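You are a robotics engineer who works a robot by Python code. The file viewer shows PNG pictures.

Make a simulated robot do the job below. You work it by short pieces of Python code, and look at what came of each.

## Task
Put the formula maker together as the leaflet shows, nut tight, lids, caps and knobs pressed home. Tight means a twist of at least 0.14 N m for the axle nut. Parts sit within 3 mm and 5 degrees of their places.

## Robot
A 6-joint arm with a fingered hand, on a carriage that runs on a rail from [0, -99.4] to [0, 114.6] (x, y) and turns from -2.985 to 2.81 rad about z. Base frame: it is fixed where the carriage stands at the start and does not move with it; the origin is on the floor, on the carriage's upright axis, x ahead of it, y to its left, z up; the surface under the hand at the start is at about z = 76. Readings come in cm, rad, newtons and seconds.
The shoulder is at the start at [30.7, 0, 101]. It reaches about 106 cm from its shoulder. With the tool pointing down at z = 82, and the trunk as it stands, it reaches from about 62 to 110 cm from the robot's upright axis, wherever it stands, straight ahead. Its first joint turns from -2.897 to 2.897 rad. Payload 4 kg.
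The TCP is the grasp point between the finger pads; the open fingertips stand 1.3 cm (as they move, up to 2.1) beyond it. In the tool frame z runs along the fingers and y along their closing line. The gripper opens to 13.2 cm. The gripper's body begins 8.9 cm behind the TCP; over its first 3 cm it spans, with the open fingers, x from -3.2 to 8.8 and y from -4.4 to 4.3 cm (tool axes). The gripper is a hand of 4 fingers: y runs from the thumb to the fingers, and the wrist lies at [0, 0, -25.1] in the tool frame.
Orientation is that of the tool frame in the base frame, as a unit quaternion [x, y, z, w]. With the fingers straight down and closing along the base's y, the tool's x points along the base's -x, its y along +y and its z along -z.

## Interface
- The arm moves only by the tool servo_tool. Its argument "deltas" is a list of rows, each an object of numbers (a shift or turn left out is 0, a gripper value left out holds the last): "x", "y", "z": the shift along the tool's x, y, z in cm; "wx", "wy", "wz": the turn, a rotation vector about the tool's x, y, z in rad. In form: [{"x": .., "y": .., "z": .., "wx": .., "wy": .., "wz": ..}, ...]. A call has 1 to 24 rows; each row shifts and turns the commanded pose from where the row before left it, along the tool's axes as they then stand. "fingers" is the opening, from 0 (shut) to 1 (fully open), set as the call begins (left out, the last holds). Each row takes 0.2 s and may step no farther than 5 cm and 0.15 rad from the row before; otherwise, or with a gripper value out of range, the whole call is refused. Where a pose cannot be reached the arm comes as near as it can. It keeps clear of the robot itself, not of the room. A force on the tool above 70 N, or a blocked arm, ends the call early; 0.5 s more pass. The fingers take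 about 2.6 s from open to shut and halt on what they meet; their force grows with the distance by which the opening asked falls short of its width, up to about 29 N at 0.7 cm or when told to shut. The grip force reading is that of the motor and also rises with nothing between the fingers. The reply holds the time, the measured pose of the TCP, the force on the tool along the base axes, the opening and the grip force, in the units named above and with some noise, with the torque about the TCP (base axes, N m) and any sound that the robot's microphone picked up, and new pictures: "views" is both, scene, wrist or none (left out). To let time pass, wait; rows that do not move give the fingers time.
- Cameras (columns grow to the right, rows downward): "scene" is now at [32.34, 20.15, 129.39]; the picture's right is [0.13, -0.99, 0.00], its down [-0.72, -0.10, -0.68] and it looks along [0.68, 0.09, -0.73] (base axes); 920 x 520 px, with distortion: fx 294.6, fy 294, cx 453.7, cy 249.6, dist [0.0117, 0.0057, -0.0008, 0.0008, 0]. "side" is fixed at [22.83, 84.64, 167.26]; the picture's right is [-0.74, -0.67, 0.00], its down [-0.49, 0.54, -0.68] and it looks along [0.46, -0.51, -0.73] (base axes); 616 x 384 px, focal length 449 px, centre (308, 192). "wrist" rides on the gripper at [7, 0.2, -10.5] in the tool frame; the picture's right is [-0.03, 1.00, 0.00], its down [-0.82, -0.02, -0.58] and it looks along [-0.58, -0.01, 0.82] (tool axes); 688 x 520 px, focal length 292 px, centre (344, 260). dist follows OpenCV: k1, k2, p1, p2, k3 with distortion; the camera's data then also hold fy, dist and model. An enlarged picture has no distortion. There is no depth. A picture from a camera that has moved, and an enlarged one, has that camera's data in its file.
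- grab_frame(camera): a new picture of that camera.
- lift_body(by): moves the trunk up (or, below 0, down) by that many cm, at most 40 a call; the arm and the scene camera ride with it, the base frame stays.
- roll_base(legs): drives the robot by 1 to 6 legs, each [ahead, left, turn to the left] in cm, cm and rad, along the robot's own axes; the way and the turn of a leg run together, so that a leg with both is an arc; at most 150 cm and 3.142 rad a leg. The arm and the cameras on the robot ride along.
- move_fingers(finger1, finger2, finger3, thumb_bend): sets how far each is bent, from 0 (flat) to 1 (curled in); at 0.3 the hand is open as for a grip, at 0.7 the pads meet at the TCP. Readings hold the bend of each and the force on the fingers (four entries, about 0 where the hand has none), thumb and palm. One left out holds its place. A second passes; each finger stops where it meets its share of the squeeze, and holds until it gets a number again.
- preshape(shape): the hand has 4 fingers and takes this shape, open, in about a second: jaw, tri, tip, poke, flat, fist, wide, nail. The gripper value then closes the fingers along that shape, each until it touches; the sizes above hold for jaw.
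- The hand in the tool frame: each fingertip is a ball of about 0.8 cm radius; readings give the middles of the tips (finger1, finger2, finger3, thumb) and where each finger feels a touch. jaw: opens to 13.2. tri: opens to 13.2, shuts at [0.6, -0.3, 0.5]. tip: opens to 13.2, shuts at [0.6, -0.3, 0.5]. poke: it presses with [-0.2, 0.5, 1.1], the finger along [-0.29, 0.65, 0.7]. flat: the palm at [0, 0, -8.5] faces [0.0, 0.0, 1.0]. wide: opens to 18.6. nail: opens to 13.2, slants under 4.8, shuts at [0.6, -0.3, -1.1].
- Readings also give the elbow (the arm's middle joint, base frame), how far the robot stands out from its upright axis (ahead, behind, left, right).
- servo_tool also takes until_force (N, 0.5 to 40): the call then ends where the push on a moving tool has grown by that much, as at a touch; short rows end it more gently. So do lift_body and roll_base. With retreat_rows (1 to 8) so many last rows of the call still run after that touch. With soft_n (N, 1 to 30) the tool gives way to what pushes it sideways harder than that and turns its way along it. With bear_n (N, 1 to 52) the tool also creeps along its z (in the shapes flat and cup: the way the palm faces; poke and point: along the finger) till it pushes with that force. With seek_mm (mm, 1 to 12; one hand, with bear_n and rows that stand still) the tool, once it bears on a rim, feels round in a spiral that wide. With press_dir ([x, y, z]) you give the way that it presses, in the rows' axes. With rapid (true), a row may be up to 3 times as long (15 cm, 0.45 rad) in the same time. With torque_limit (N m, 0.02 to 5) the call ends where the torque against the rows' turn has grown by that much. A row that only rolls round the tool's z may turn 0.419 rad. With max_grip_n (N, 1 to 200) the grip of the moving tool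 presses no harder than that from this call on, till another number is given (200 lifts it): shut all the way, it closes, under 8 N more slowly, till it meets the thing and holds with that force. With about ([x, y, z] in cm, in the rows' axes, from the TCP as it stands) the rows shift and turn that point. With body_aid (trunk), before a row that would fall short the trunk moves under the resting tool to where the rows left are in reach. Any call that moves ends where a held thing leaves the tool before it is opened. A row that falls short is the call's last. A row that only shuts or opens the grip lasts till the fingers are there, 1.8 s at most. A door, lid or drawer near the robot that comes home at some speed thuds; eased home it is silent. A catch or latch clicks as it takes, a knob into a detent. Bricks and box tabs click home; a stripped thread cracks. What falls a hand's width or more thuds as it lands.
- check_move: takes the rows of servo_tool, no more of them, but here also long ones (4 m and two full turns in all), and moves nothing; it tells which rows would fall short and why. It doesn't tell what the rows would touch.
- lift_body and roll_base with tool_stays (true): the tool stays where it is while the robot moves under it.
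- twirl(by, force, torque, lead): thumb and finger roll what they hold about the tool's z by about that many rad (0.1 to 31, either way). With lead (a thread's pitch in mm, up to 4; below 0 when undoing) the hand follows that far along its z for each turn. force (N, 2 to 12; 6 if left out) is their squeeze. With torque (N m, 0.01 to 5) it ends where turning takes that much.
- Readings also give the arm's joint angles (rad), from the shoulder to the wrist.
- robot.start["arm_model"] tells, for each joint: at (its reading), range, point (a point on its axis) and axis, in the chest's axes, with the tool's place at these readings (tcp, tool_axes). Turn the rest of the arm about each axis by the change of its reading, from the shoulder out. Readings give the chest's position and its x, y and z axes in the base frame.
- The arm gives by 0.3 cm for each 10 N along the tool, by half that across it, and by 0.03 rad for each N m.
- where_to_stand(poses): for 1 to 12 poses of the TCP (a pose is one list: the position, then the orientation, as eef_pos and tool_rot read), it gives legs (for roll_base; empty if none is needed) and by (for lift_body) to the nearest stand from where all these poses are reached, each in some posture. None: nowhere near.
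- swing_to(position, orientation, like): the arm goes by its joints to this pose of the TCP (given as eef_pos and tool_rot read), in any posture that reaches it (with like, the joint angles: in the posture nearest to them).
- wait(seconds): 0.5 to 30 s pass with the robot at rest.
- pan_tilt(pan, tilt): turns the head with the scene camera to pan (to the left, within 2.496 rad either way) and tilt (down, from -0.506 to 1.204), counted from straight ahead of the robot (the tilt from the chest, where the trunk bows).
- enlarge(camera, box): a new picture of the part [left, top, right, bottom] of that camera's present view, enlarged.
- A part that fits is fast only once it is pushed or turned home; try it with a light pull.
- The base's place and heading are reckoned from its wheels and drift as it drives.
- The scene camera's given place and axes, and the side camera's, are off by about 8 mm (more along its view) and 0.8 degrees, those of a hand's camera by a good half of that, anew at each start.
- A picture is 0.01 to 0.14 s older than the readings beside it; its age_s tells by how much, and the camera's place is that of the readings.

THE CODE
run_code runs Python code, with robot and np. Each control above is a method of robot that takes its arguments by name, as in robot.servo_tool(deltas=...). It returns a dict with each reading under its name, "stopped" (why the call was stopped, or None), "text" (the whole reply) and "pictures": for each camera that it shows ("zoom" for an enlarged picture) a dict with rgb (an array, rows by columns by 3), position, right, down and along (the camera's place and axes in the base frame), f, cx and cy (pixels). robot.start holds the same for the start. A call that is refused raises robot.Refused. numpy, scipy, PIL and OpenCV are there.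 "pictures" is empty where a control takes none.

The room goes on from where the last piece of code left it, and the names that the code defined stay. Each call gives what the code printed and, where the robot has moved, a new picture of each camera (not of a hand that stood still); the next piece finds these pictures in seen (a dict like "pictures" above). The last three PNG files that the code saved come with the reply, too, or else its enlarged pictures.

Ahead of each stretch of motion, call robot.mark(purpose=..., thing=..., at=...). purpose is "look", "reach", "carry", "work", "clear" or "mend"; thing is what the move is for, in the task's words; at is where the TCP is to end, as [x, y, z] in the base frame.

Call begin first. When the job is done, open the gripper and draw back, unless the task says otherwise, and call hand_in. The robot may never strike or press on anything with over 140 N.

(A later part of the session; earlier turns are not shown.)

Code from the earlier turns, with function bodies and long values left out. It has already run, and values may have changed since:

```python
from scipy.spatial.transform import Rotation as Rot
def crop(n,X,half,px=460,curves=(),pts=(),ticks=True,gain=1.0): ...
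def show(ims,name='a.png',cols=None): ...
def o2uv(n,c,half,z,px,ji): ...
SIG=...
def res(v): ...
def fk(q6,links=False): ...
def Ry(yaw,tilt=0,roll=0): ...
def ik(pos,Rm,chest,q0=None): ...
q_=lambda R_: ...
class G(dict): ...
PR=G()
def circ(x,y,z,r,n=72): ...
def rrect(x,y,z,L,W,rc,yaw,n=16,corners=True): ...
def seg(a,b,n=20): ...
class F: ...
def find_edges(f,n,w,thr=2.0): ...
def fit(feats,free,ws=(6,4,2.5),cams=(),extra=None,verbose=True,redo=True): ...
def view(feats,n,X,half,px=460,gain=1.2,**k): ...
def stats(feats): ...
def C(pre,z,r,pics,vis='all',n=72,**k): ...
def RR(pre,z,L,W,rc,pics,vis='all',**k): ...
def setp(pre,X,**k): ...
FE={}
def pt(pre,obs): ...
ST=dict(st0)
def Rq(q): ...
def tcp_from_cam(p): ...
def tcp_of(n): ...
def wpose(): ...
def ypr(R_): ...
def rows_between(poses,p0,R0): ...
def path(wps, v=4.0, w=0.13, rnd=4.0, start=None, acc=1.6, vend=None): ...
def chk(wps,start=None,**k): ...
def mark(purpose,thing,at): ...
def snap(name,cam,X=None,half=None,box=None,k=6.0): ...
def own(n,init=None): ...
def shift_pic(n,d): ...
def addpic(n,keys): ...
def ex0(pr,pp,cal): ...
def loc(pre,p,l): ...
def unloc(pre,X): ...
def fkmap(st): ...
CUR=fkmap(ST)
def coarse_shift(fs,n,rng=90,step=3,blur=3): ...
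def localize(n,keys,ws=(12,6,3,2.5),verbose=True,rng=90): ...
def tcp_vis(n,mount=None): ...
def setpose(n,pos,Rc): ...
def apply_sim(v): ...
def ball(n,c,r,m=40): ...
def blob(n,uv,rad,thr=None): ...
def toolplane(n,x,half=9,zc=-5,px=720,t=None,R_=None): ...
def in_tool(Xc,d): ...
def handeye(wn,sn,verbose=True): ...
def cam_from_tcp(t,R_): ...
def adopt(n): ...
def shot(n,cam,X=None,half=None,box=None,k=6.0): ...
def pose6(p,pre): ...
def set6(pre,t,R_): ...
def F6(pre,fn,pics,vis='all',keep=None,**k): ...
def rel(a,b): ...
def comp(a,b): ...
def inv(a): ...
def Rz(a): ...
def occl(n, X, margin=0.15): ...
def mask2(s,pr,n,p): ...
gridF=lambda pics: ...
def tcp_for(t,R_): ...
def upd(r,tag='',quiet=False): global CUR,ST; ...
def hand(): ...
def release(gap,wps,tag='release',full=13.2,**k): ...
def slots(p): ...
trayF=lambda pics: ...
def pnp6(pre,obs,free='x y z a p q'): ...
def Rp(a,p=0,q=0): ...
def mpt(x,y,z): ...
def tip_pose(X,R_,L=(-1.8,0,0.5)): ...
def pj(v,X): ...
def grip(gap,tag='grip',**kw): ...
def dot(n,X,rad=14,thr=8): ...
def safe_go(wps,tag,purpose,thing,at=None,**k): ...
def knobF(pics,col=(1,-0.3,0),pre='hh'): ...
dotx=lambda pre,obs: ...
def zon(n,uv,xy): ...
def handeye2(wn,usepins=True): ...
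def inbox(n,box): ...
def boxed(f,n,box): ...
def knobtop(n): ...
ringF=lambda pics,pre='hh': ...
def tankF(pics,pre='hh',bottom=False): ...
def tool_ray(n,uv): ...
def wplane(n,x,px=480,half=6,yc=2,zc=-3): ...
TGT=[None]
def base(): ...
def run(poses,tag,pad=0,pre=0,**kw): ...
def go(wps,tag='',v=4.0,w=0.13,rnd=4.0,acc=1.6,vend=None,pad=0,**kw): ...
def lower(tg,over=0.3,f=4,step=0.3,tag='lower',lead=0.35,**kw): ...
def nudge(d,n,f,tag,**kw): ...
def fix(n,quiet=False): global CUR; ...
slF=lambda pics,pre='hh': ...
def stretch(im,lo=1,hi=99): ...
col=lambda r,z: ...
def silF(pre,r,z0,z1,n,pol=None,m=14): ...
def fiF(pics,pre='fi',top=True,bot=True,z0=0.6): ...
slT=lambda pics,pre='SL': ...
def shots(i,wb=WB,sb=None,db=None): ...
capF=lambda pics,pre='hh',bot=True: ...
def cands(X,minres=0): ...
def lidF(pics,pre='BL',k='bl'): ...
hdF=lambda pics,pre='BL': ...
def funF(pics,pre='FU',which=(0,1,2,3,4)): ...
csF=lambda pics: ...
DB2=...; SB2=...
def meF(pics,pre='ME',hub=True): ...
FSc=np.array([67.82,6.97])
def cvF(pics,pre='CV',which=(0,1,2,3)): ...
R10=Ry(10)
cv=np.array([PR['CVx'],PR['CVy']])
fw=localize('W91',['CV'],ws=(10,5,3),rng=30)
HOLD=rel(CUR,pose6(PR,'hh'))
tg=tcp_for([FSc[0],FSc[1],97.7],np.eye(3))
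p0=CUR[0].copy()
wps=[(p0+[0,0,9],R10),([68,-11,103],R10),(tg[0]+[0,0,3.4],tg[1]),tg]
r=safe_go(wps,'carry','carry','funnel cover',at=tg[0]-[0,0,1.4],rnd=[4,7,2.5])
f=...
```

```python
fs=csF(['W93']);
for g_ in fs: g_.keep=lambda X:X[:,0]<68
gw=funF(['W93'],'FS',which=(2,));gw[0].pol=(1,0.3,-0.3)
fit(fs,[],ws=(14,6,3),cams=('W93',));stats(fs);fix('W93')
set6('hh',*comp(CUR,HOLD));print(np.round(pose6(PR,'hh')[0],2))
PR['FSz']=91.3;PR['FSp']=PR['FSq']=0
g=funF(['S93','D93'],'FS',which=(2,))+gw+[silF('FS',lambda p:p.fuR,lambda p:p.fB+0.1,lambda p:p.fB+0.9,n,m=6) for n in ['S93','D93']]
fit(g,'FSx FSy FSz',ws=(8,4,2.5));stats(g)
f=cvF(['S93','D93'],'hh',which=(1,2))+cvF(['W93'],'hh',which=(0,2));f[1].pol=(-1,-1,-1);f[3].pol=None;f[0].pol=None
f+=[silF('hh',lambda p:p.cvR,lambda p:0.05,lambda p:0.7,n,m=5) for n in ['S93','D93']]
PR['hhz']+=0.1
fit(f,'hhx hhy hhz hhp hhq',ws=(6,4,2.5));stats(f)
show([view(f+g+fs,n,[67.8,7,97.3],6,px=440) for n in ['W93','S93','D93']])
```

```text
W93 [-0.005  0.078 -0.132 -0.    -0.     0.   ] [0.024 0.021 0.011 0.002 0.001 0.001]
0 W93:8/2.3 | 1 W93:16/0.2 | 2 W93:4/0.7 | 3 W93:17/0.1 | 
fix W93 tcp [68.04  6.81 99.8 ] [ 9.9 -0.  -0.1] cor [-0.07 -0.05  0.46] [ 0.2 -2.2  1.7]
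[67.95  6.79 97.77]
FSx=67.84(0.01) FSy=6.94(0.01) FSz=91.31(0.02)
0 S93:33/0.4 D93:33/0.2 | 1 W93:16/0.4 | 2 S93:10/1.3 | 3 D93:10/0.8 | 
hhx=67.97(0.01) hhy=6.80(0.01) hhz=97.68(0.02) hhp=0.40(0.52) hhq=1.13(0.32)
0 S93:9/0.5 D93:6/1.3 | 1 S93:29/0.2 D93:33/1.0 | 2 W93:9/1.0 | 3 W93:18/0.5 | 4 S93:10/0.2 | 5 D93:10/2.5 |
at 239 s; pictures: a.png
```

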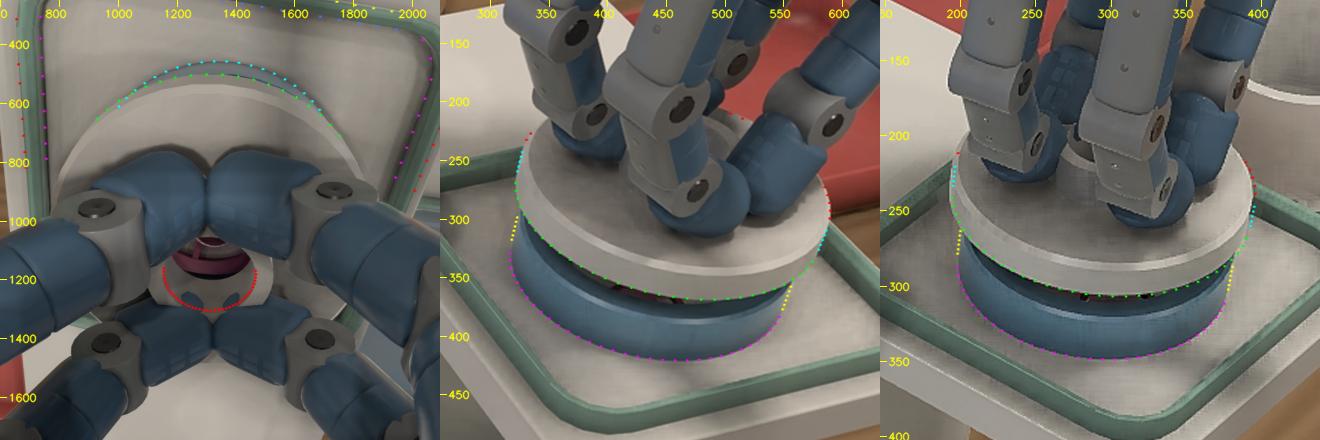

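```python
mark('work','funnel cover',[67.9,6.95,98.3])
HOLD=rel(CUR,pose6(PR,'hh'))
TGT[0]=None;p0=CUR[0].copy();R0=Rot.from_euler('ZYX',[0,-0.15,-0.4],degrees=True).as_matrix()@CUR[1]
poses=[(p0+[-0.12,0.12,dz],R0) for dz in [-0.15,-0.4,-0.7,-0.9,-1.1,-1.3,-1.5,-1.7,-1.9,-2.1]]
r=run(poses,'press',until_force=14);hand()
shots(94,[120,60,570,420],SB2,DB2)
set6('hh',*comp(CUR,HOLD));print(np.round(pose6(PR,'hh')[0],2))
def cvfit(i,free='hhx hhy hhz hhp hhq'):
    S,D='S%d'%i,'D%d'%i
    f=cvF([S,D],'hh',which=(1,2));f[0].pol=None;f[1].pol=(-1,-0.7,-0.3)
    fit(f,free,ws=(6,4,2.5));stats(f);return f
f=cvfit(94)
show([view(f,n,[67.8,7,97],6,px=440) for n in ['W94','S94','D94']])
```

```text
[press] t=241.9 tcp=[67.95  7.02 98.43] ypr=[10.  -0.3 -0.6] rd=[ 0.19 -0.02 -0.42] F=[-3.1, -1.1, 3.0] T=[-0.05, 0.03, -0.01] gap=0.72 grip=9.9 stop=stopped in row 10: the force on the tool changed by as much as was asked; the commanded pose now lies on the row's line, as far along as the tool got heard: snap
   tips [[1.84, 0.57, 0.31], [-1.78, 0.63, 0.29], [-1.82, -0.59, 0.31], [1.93, -0.68, 0.28]] bend [0.71, 0.71, 0.71, 0.68] ff [14.3, 6.7, 12.0, 0.0, 7.3, 0.0] [[1.56, 0.33, 0.34], [-1.45, 0.23, 0.3], [-1.37, -0.23, 0.39], [1.55, -0.42, 0.46]]
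[67.9   7.   96.31]
hhx=67.86(0.06) hhy=6.98(0.07) hhz=96.30(0.07) hhp=-0.30(0.56) hhq=-0.70(0.40)
0 S94:9/0.1 D94:7/0.1 | 1 S94:30/0.2 D94:32/0.2 |
at 242 s; pictures: scene, wrist, side, a.png
```

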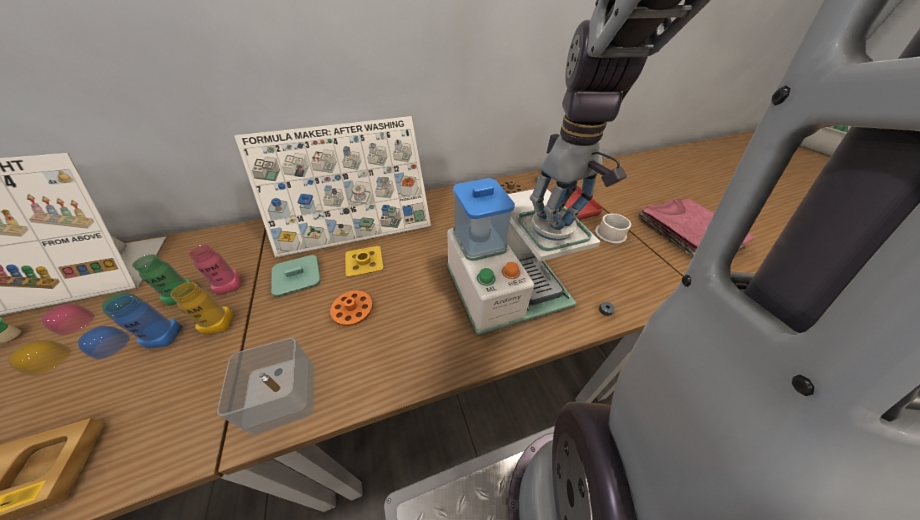

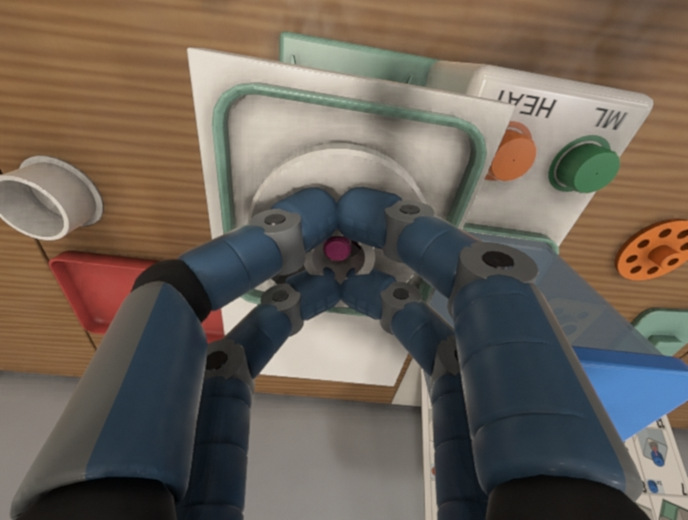

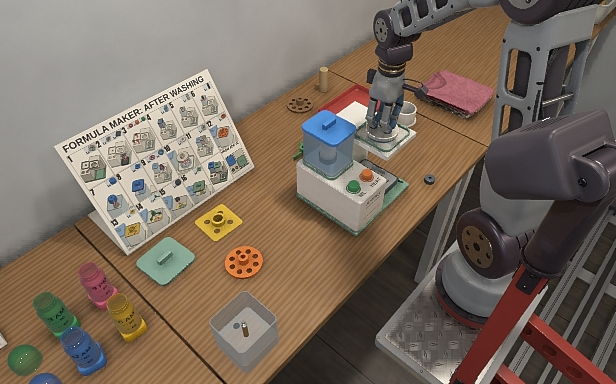

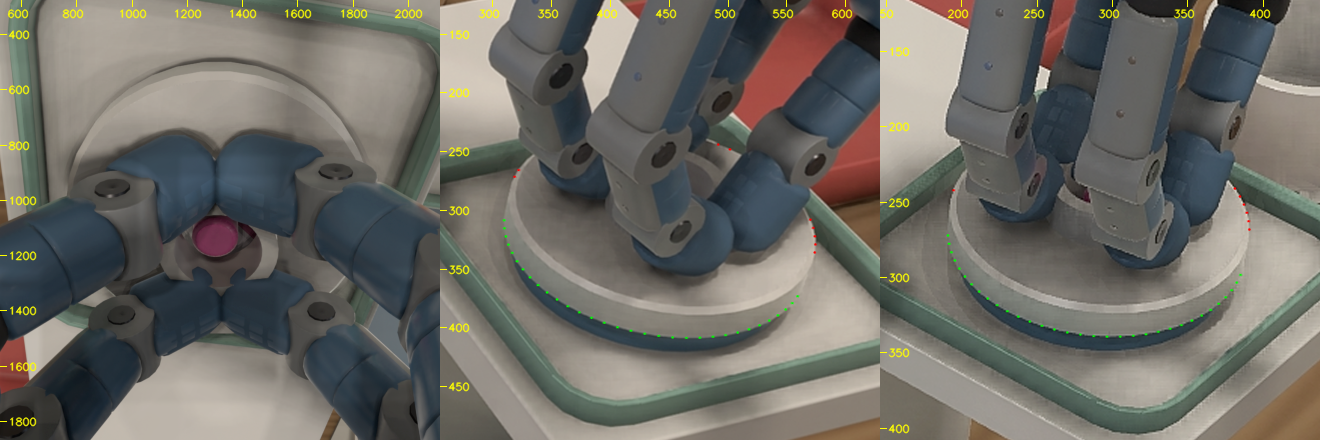

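```python
mark('clear','funnel cover',CUR[0])
r=upd(robot.servo_tool(deltas=[{'z':-0.1},{'x':0.0}],fingers=2.4/13.2),'open');TGT[0]=None;hand()
shot('S95','scene',box=[205,235,395,440]);shot('D95','side',box=[130,195,300,380]);SIG['D95']=SIG['D47']
for i,f_ in enumerate(FE['cont']): print(i,f_.vis,f_.pics,np.round(f_.fn(PR)[0][0],2))
X=np.array([60.2,61.6,82]);c=[n for n in cands(X) if n!='L2'];print(c)
show([crop(n,X,8,px=440,gain=1.2) for n in c][:9],cols=3)
show([crop(n,[75.6,48.7,77.5],6,px=440,gain=1.2) for n in ['S95','D95','S0']]+[crop(n,[89.8,44.6,77],7,px=440,gain=1.2) for n in ['S95','D95','S0']],'b.png',cols=3)
```

```text
[open] t=242.8 tcp=[68.02  7.06 98.61] ypr=[10.  -0.4 -0.5] rd=[ 0.26 -0.04 -0.48] F=[0.8, -0.8, 6.6] T=[0.07, 0.01, 0.04] gap=2.74 grip=1.1 stop=None 
   tips [[1.8, 2.08, 0.56], [-1.81, 2.03, 0.55], [-1.82, -2.1, 0.51], [1.89, -2.2, 0.53]] bend [0.63, 0.63, 0.62, 0.62] ff [2.2, 1.7, 1.7, 0.1, 1.0, 0.1] [[2.0, 1.87, 1.44], [-1.65, 1.97, 1.44], [-1.7, -2.01, 1.39], [1.66, -2.39, 1.4]]
0 far ['S0', 'D0', 'S1', 'S40'] [65.23 58.08 86.18]
1 near ['S0', 'D0', 'S1', 'S2', 'S3', 'S40'] [65.23 58.08 76.48]
['S0', 'D0', 'S1', 'S2', 'W2', 'S3', 'D3', 'S40', 'S95', 'D95']
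at 243 s; pictures: scene, wrist, side, a.png, b.png
```

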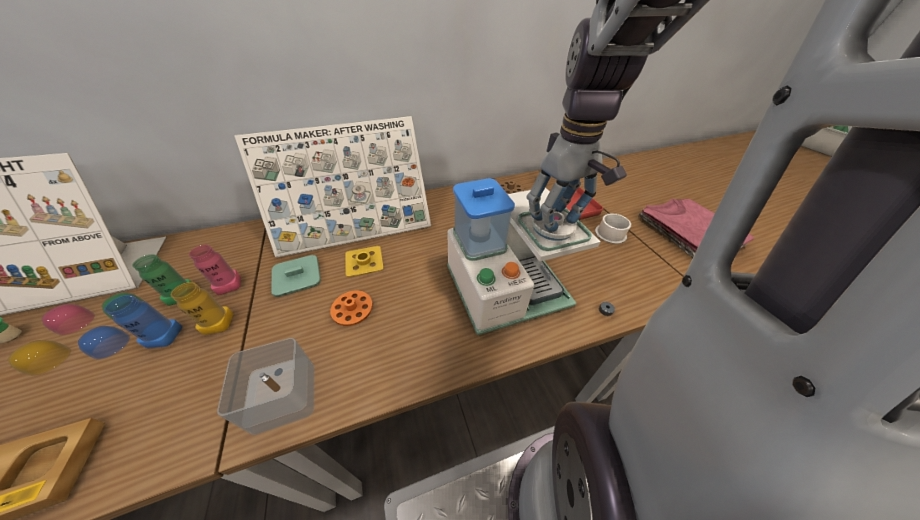

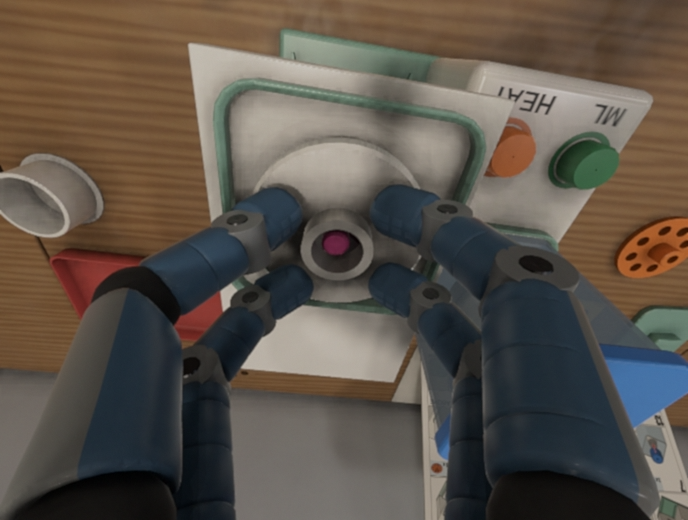

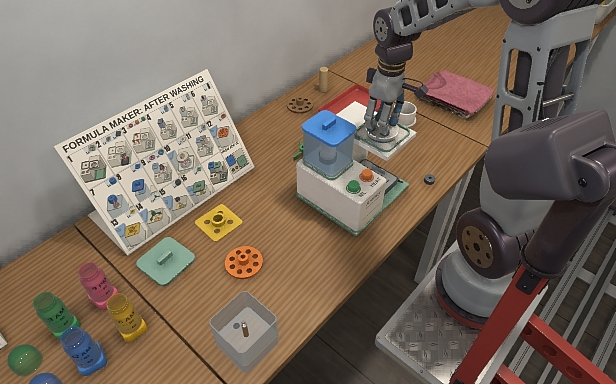

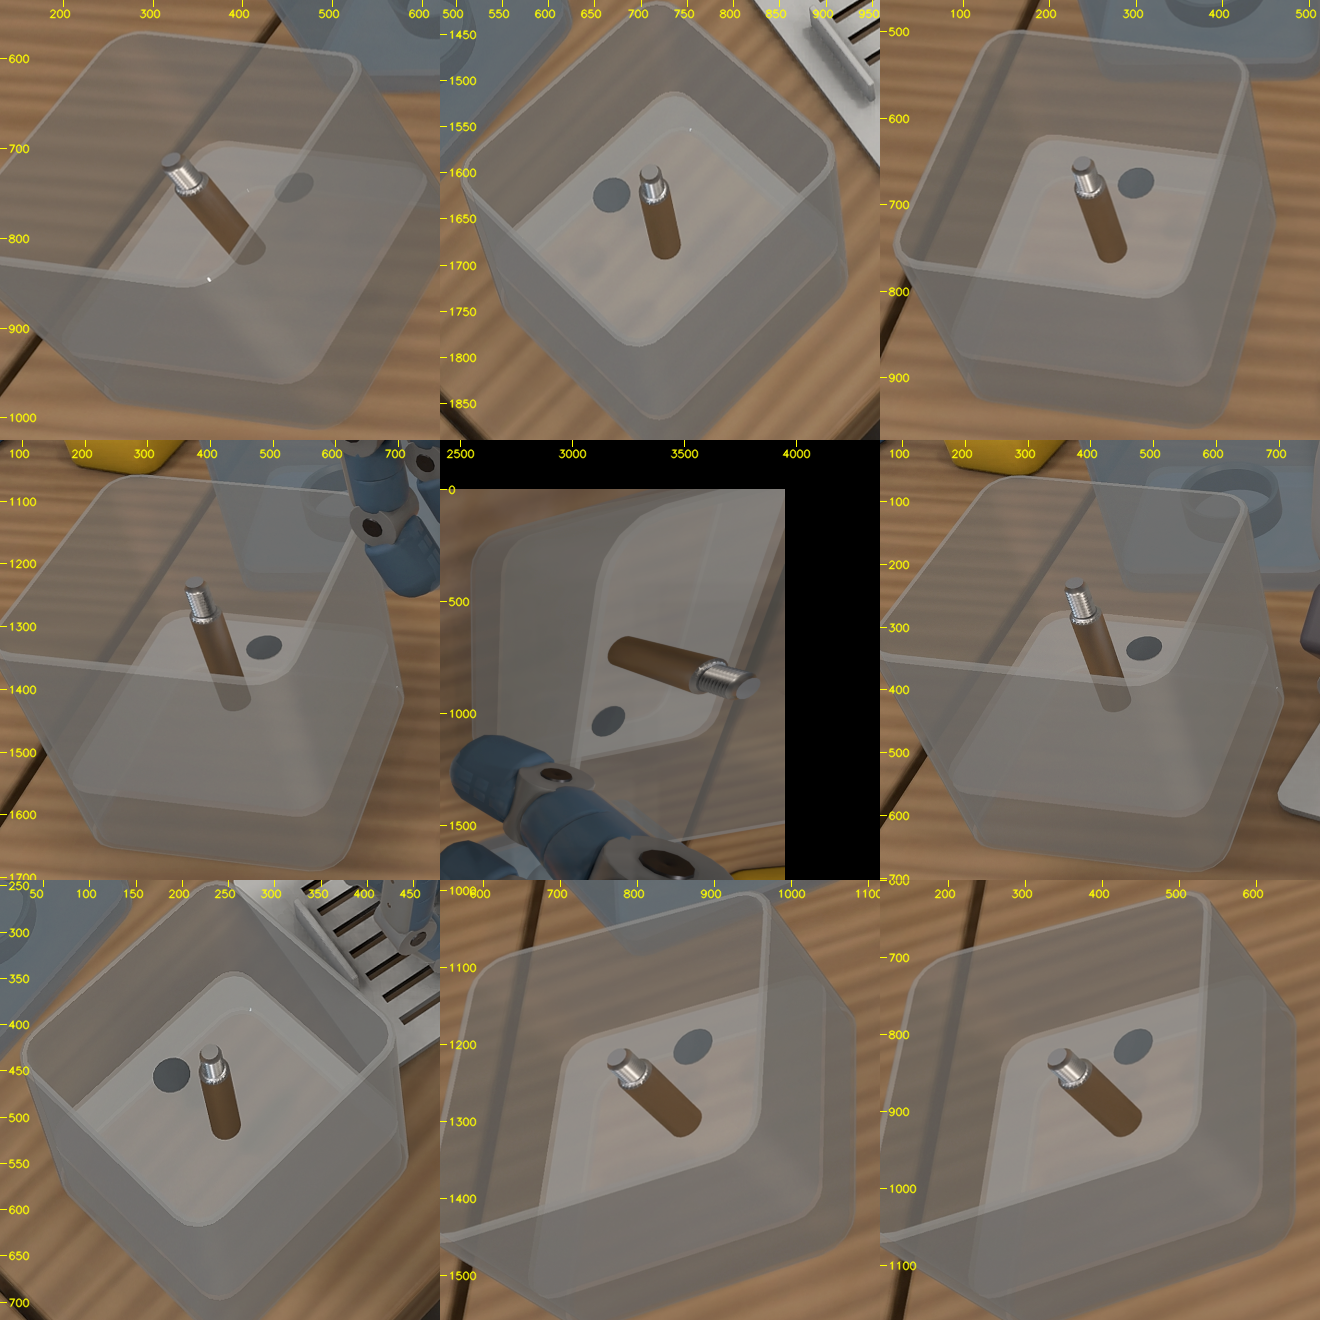

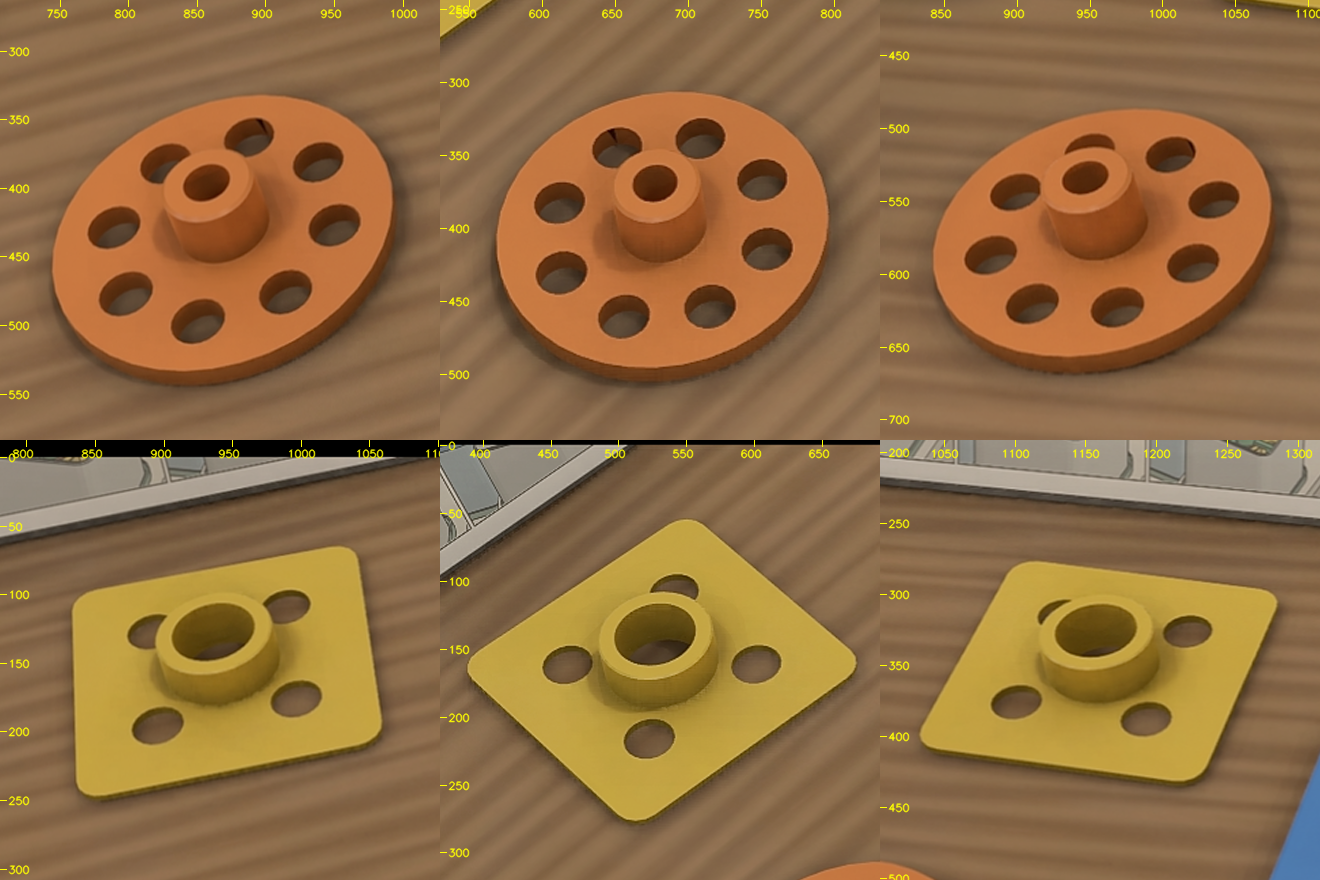

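```python
set6('CO',[PR['cox'],PR['coy'],76.49],Rz(PR['coa']));PR.update(coH=9.69,cow=0.25,axr=0.55,axS=7.7,axT=9.2,axt=0.4,coF=2.9)
def coF(pics,pre='CO',which=(0,1)):
    o=[F6(pre,lambda p:rrect(0,0,p.coH,p.coL-2*p.cow,p.coW-2*p.cow,p.corc-p.cow,0),pics,pol=(1,1,1)),F6(pre,lambda p:rrect(0,0,0,p.coL,p.coW,p.corc,0),pics,'near',pol=(1,0,-1)),
       F6(pre,lambda p:rrect(0,0,p.coH-0.05,p.coL,p.coW,p.corc,0),pics,'far',pol=(0,-0.5,-1))]
    return [o[i] for i in which]
def axF(pics,pre='CO'):
    return [silF(pre,lambda p:p.axr,lambda p:p.coF+0.5,lambda p:p.coF+3,n,pol=(1,1,1),m=8) for n in pics]+[F6(pre,lambda p:circ(0,0,p.coF,p.axr,20),pics,'near',pol=(1,1,1))]
pics=['S0','D0','S1','S2','S40','S95','D95']
f=coF(pics,which=(0,1,2))+axF(['D0','S1','S95','D95','W2'])
fit(f,'COx COy COa coH coL coW cow corc axr coF',ws=(6,4,2.5));stats(f)
ex=[F6('CO',lambda p:circ(0,0,p.axT,p.axt,16),pics+['W2']),F6('CO',lambda p:circ(0,0,p.axS,p.axr,16),pics+['W2'],'near')]
Xa=[PR['COx'],PR['COy'],84.2]
show([view(f,n,X,9,px=440) for n in ['S95','D95','S2']]+[view(ex,n,Xa,2,px=440) for n in ['S2','W2','D95']],cols=3)
```

```text
COx=60.24(0.00) COy=61.56(0.00) COa=0.16(0.06) coH=9.76(0.01) coL=9.97(0.01) coW=9.97(0.01) cow=0.23(0.00) corc=1.23(0.02) axr=0.55(0.00) coF=3.37(0.01)
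0 S0:67/0.3 D0:51/0.2 S1:55/0.4 S2:67/0.4 S40:56/0.2 S95:56/0.1 D95:51/0.2 | 1 S0:39/0.2 D0:39/0.4 S1:39/0.2 S2:39/0.1 S40:39/0.5 S95:39/0.4 D95:39/0.4 | 2 S0:41/0.2 D0:40/0.7 S1:41/0.2 S2:39/0.5 S40:41/0.4 S95:41/0.6 D95:40/0.7 | 3 D0:16/0.2 | 4 S1:16/0.1 | 5 S95:16/0.3 | 6 D95:16/0.2 | 7 W2:16/0.5 | 8 D0:9/0.1 S1:9/0.1 S95:9/0.2 D95:9/0.1 W2:10/0.2 |
at 243 s; pictures: a.png
```

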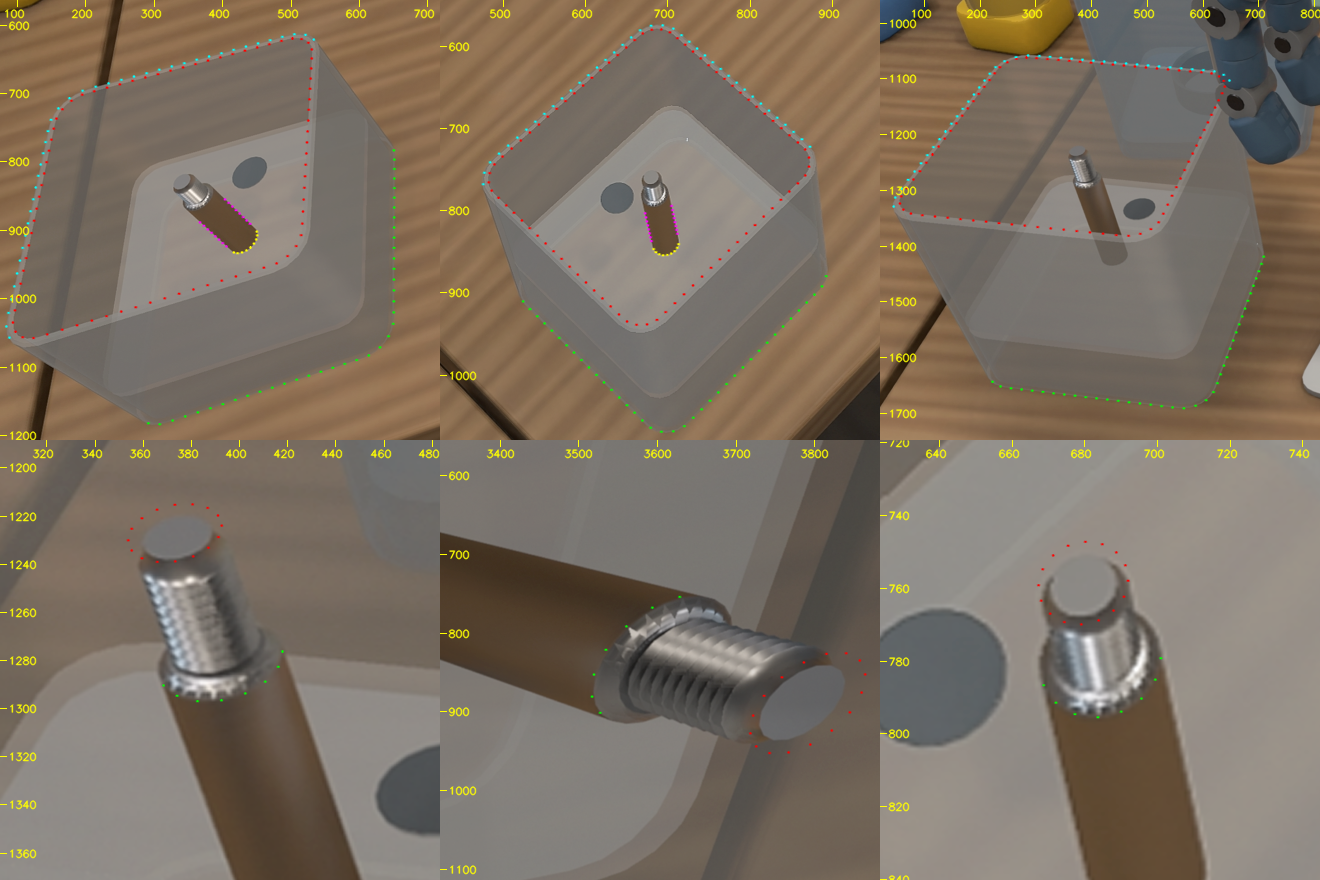

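```python
PR.update(axT=9.08,axS=7.8)
Rk=Ry(PR['COa']);co=np.array([PR['COx'],PR['COy']]);p0=CUR[0].copy()
wps=[([p0[0]-0.3,p0[1],107],R10),([62.5,30,106],Ry(5)),([co[0],co[1],100],Rk),([co[0],co[1],89.5],Rk)]
r=safe_go(wps,'to container','reach','powder container',at=[co[0],co[1],85.4],rnd=[3,10,6],fingers=11.8/13.2)
if r:
    shots(96,[60,40,630,440],[180,290,340,440],[190,250,300,380])
    f=coF(['W96'],which=(0,2))+axF(['W96'])
    show([view(f,'W96',[co[0],co[1],84],9,px=660),crop('S96',[co[0],co[1],86],12,px=660)])
```

```text
rows 21 margin 0.35
[to container] t=247.4 tcp=[60.36 61.65 89.42] ypr=[0.  0.3 0.1] rd=[ 0.15 -0.04 -0.48] F=[-0.1, 0.0, -0.1] T=[0.01, 0.03, 0.0] gap=11.73 grip=0.0 stop=None 
   err [ 0.12  0.09 -0.08]
at 247 s; pictures: scene, wrist, side, a.png
```

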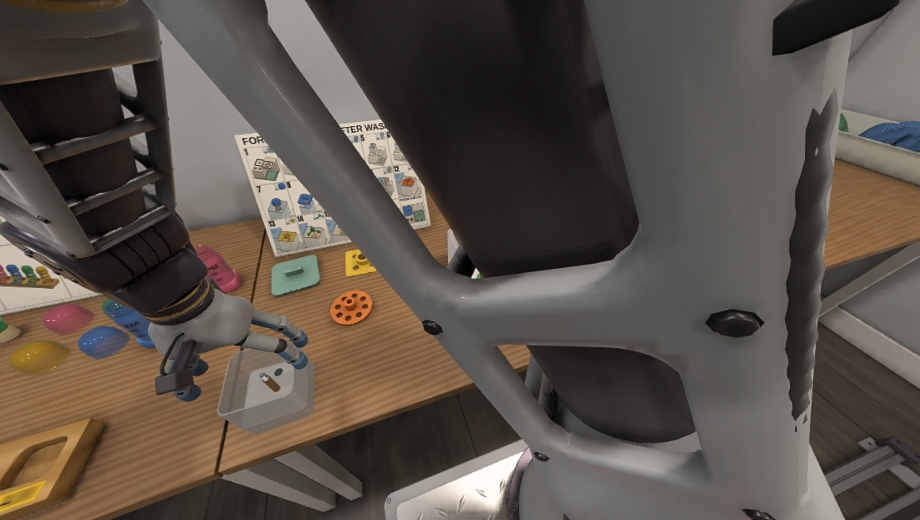

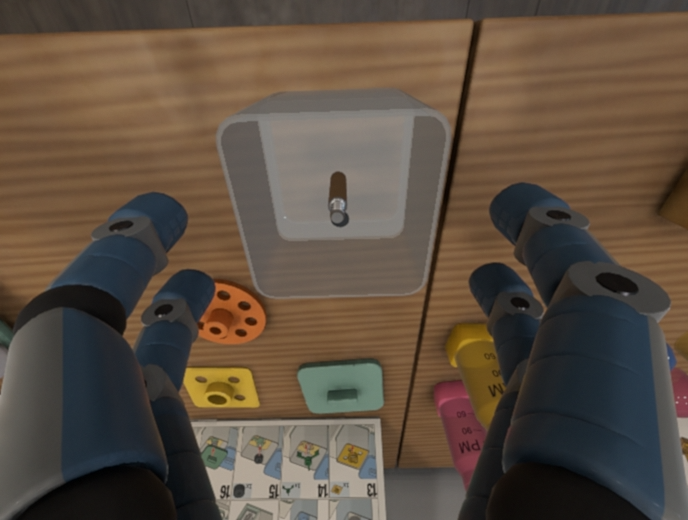

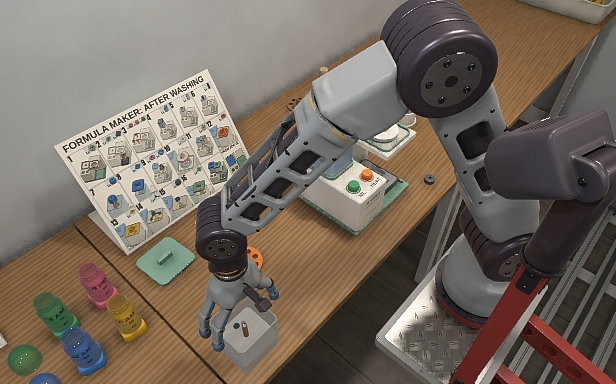

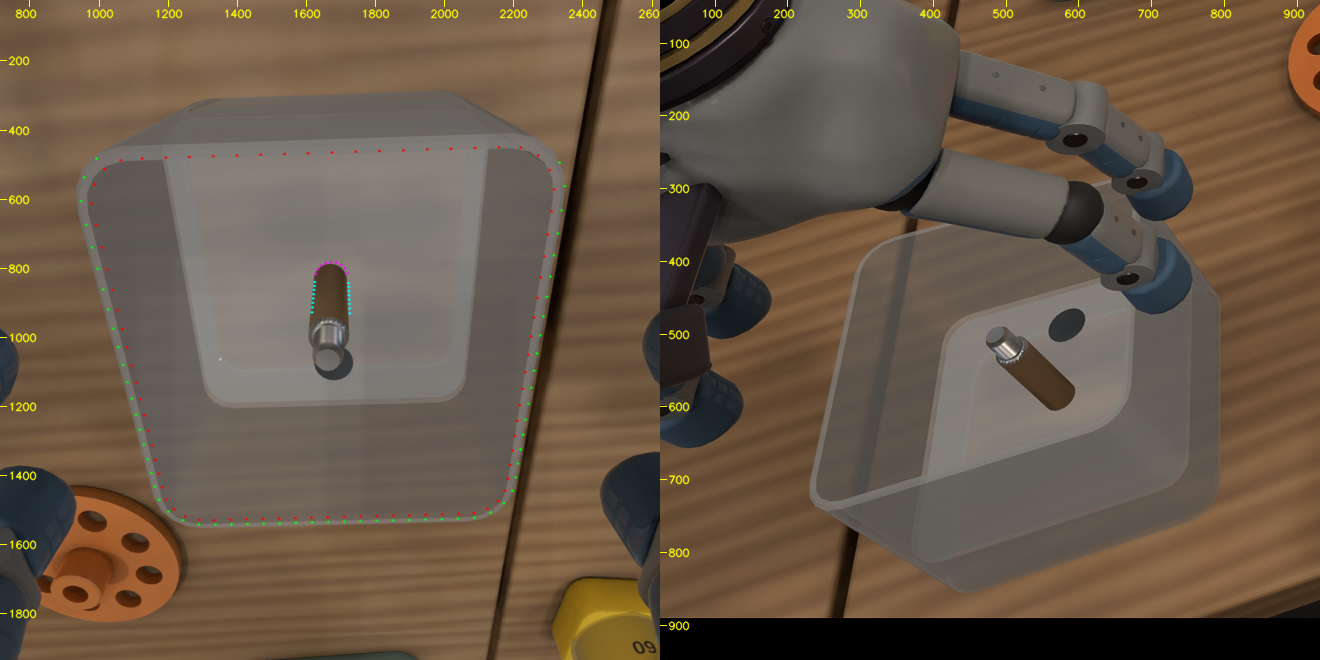

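```python
FE['CO']=coF([],which=(0,2))
fw=localize('W96',['CO'],ws=(10,5,3),rng=30);fix('W96')
t=np.array([co[0],co[1],85.4])
r=go([(t+[0,0,2],Rk),(t,Rk)],'down',v=1.8,acc=0.9,vend=0.5,rnd=1)
if np.linalg.norm(CUR[0][:2]-co)<0.3 and max(ST['finger forces'])<0.5:
    r=upd(robot.servo_tool(deltas=[{'x':0.0}],fingers=9.2/13.2,max_grip_n=14),'grip');hand()
shots(97,[60,40,630,440],[180,290,340,440],[190,250,300,380])
set6('hh',*pose6(PR,'CO'));f=coF(['W97'],'hh',which=(0,2))+axF(['W97'],'hh');fit(f,'hhx hhy hha',ws=(16,8,3));stats(f)
HOLD=rel(CUR,pose6(PR,'hh'));print(np.round(HOLD[0],2))
show([view(f,'W97',[co[0],co[1],85],8,px=660),view(coF(['S97'],'hh'),'S97',[co[0],co[1],83],11,px=660)])
```

```text
coarse 1.6299882290533967 -3 9

W96 [ 0.049 -0.09   0.103 -0.    -0.     0.001] [0.02  0.018 0.006 0.001 0.001 0.001]
0 W96:67/0.4 | 1 W96:61/0.9 | 
fix W96 tcp [60.35 61.7  89.29] [-0.   0.3  0.1] cor [-0.08 -0.01  0.32] [ 0.3 -2.6  0.9]
[down] t=248.8 tcp=[60.26 61.45 85.26] ypr=[ 0.1 -0.1 -0.1] rd=[ 0.2  -0.05 -0.28] F=[0.4, -0.5, -0.1] T=[-0.06, -0.04, 0.05] gap=11.73 grip=0.0 stop=None 
   err [ 0.02 -0.11 -0.14]
[grip] t=250.0 tcp=[60.23 61.47 85.26] ypr=[-0.  -0.1 -0.1] rd=[ 0.23 -0.06 -0.27] F=[0.2, 0.8, -0.2] T=[0.01, 0.02, 0.02] gap=9.72 grip=14.1 stop=None mean force: [0.11, 0.24, 0.0]
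   tips [[1.84, 5.42, 0.6], [-1.8, 5.53, 0.57], [-1.84, -5.62, 0.67], [1.88, -5.55, 0.64]] bend [0.42, 0.42, 0.41, 0.42] ff [10.6, 10.9, 10.7, 0.1, 10.7, 0.0] [[1.8, 4.93, 0.64], [-1.76, 4.87, 0.69], [-1.75, -5.12, 0.58], [1.81, -5.14, 0.47]]
hhx=60.13(0.00) hhy=61.44(0.00) hha=0.34(0.06)
0 W97:38/0.2 | 1 W97:36/0.4 | 2 W97:8/2.7 | 3 W97:4/1.5 | 
[ 0.11 -0.01  8.77]
at 250 s; pictures: scene, wrist, side, a.png
```

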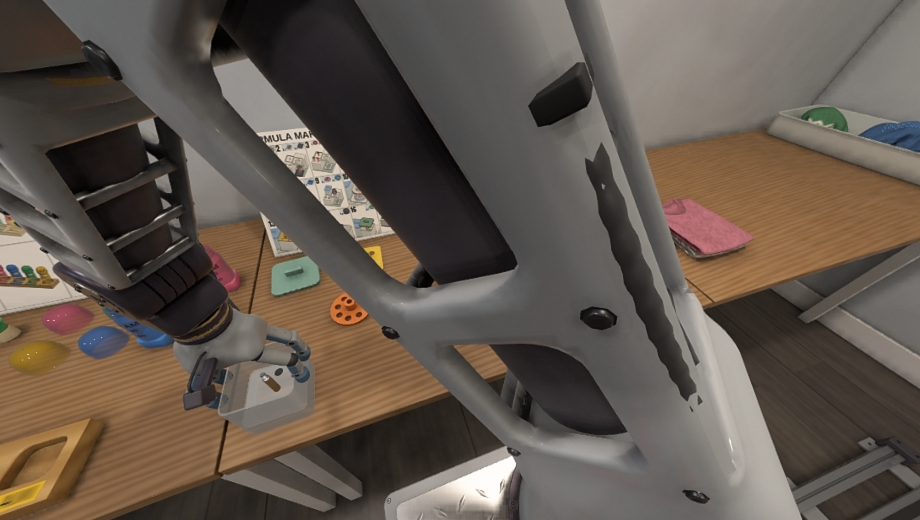

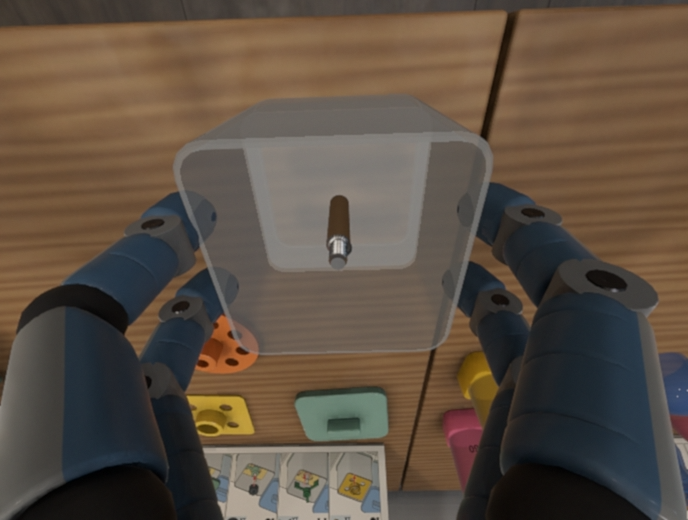

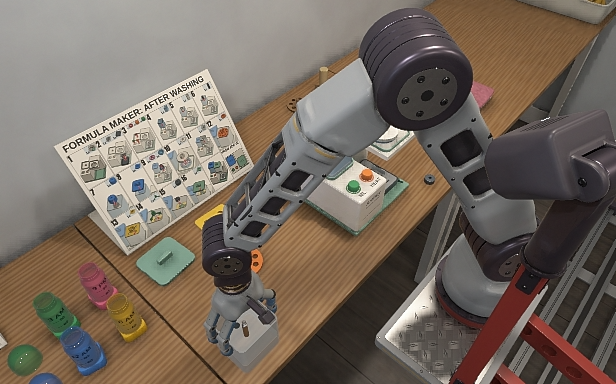

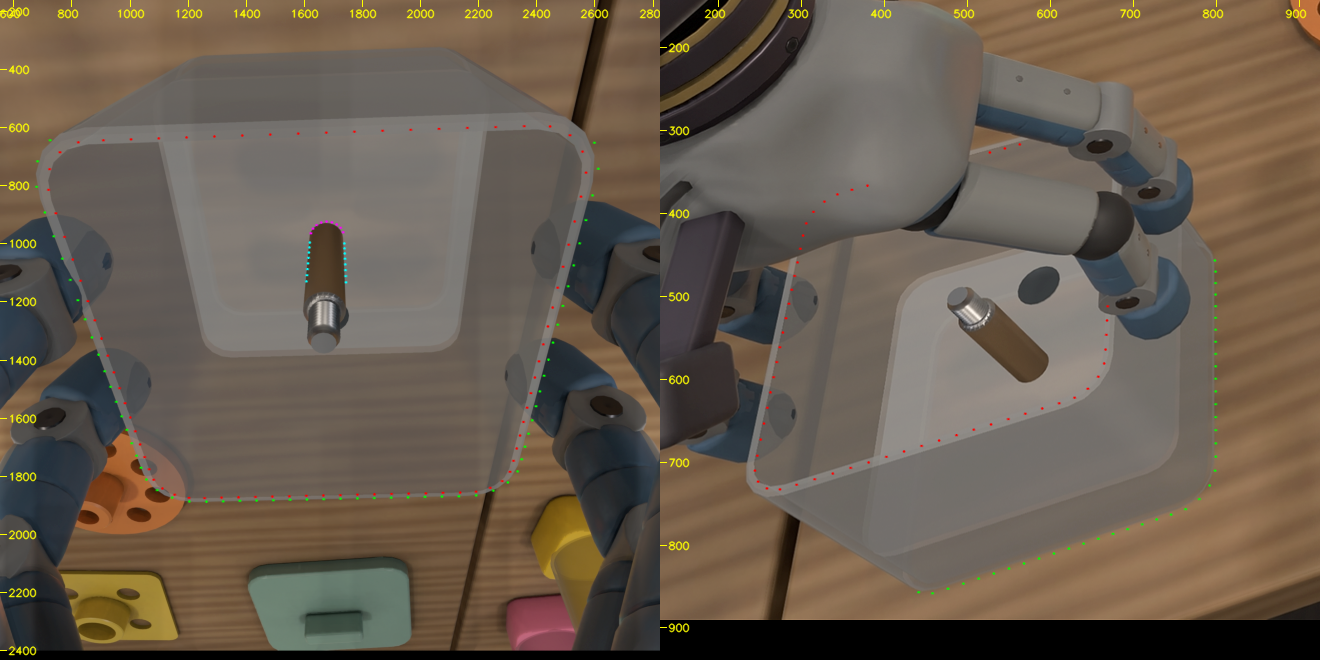

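```python
PR['hhx']=60.2;PR['hhy']=61.47;PR['hha']=0.1;HOLD=rel(CUR,pose6(PR,'hh'))
CSc=np.array([67.8,6.98])
tg=tcp_for([CSc[0],CSc[1],97.0],Rz(0));print(tg[0],ypr(tg[1]))
p0=CUR[0].copy()
wps=[(p0+[0,0,12],Rk),([62,38,110.6],Rk),([63,14,110.6],Rk),([tg[0][0],tg[0][1],110.6],tg[1]),tg]
r=safe_go(wps,'carry','carry','powder container',at=tg[0]-[0,0,1.5],rnd=[6,10,5,2.5])
if r:
    hand();SB3=[500,130,630,275];DB3=[340,60,430,165];WB3=[60,40,630,440]
    shots(98,WB3,SB3,DB3)
    set6('hh',*comp(CUR,HOLD));print(np.round(pose6(PR,'hh')[0],2))
    f=coF(['W98','S98','D98'],'hh',which=(0,1))
    show([view(f,n,[67.8,7,101],9,px=440) for n in ['W98','S98','D98']])
```

```text
[ 67.834   6.976 105.771] [-0.132 -0.06  -0.099]
rows 22 margin 0.44
[carry] t=254.8 tcp=[ 67.93   7.06 105.66] ypr=[ 0.  -0.2 -0.1] rd=[ 0.24  0.07 -0.3 ] F=[-0.3, 0.4, -0.8] T=[0.0, 0.02, 0.01] gap=9.64 grip=13.8 stop=None 
   err [ 0.09  0.08 -0.11]
   tips [[1.84, 5.42, 0.6], [-1.8, 5.53, 0.57], [-1.84, -5.62, 0.67], [1.88, -5.55, 0.64]] bend [0.42, 0.42, 0.41, 0.42] ff [10.8, 10.9, 10.9, 0.0, 10.6, 0.1] [[1.77, 4.87, 0.61], [-1.81, 4.93, 0.65], [-1.78, -5.13, 0.57], [1.86, -5.07, 0.5]]
[67.92  7.06 96.89]
at 255 s; pictures: scene, wrist, side, a.png
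```

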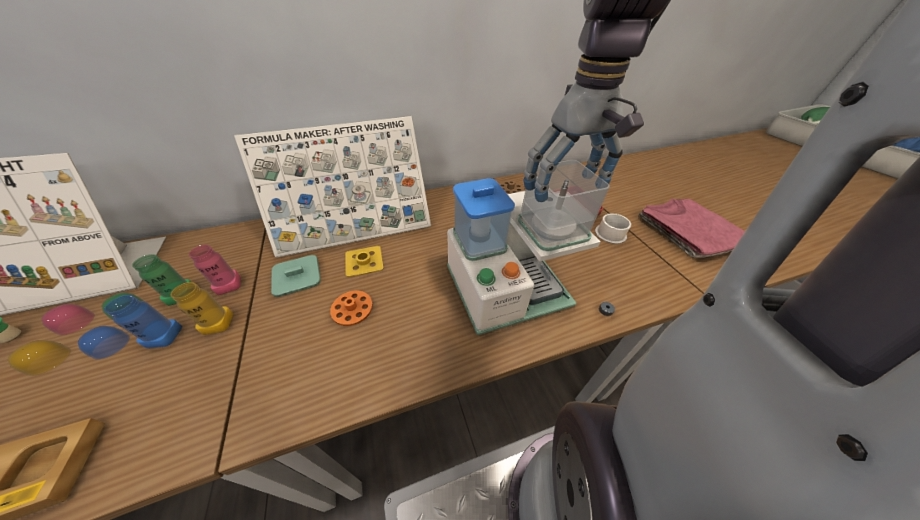

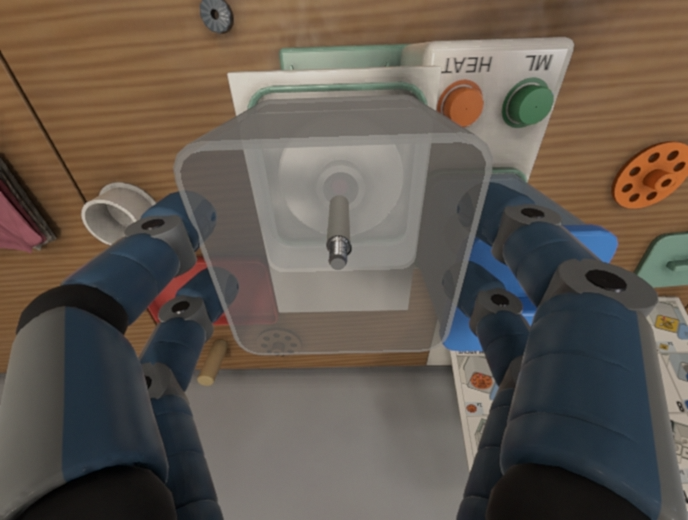

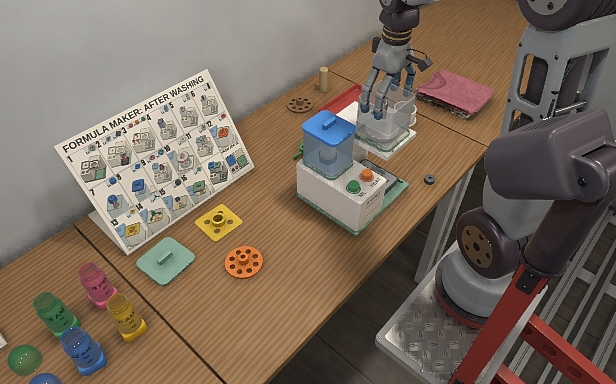

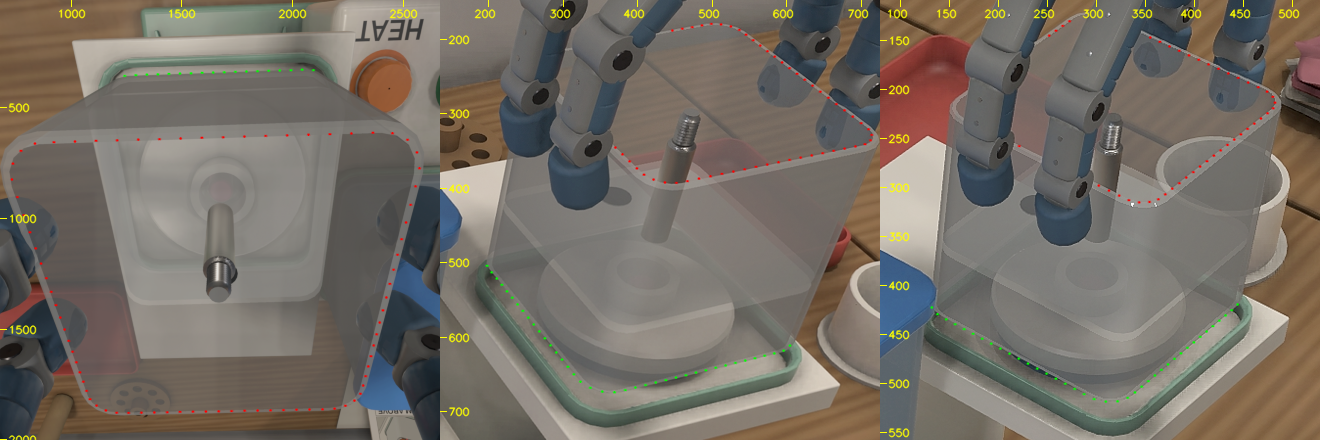

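```python
f=coF(['S98','D98'],'hh',which=(0,1));f[1].pol=None
fit(f,'hhx hhy hhz hha hhp hhq',ws=(5,3,2));stats(f)
fs=csF(['W98'])
for g_ in fs: g_.keep=lambda X:X[:,0]<63.6
fw=coF(['W98'],'hh',which=(0,1));fw[1].pol=(1,1,1)
fit(f+fw+fs,'hhx hhy hhz hha hhp hhq',ws=(8,4,2.5),cams=('W98',));stats(f+fw+fs)
show([stretch(view(f+fw+fs,'W98',[63,7,96.5],6,px=440))]+[stretch(view(f,n,[63,11.5,96.8],3.5,px=440)) for n in ['S98','D98']]+[stretch(view(f,n,[63,2.5,96.8],3.5,px=440)) for n in ['S98','D98']]+[stretch(view(f,'S98',[72,11.5,96.8],3.5,px=440))],cols=3)
```

```text
hhx=67.94(0.03) hhy=6.92(0.04) hhz=96.79(0.03) hha=0.33(0.21) hhp=0.07(0.11) hhq=-0.07(0.15)
0 S98:52/0.2 D98:44/0.3 | 1 S98:37/0.4 D98:39/0.5 | 
hhx=67.92(0.01) hhy=6.96(0.02) hhz=96.82(0.01) hha=0.35(0.08) hhp=0.00(0.06) hhq=-0.06(0.10)
W98 [-0.027  0.006  0.012  0.001 -0.     0.001] [0.026 0.018 0.017 0.001 0.001 0.001]
0 S98:52/0.2 D98:43/0.6 | 1 S98:37/0.2 D98:39/0.5 | 2 W98:68/0.5 | 3 W98:16/0.4 | 4 W98:1/0.5 | 5 W98:15/0.4 | 6 W98:0/0.0 | 7 W98:3/0.8 |
at 255 s; pictures: a.png
```

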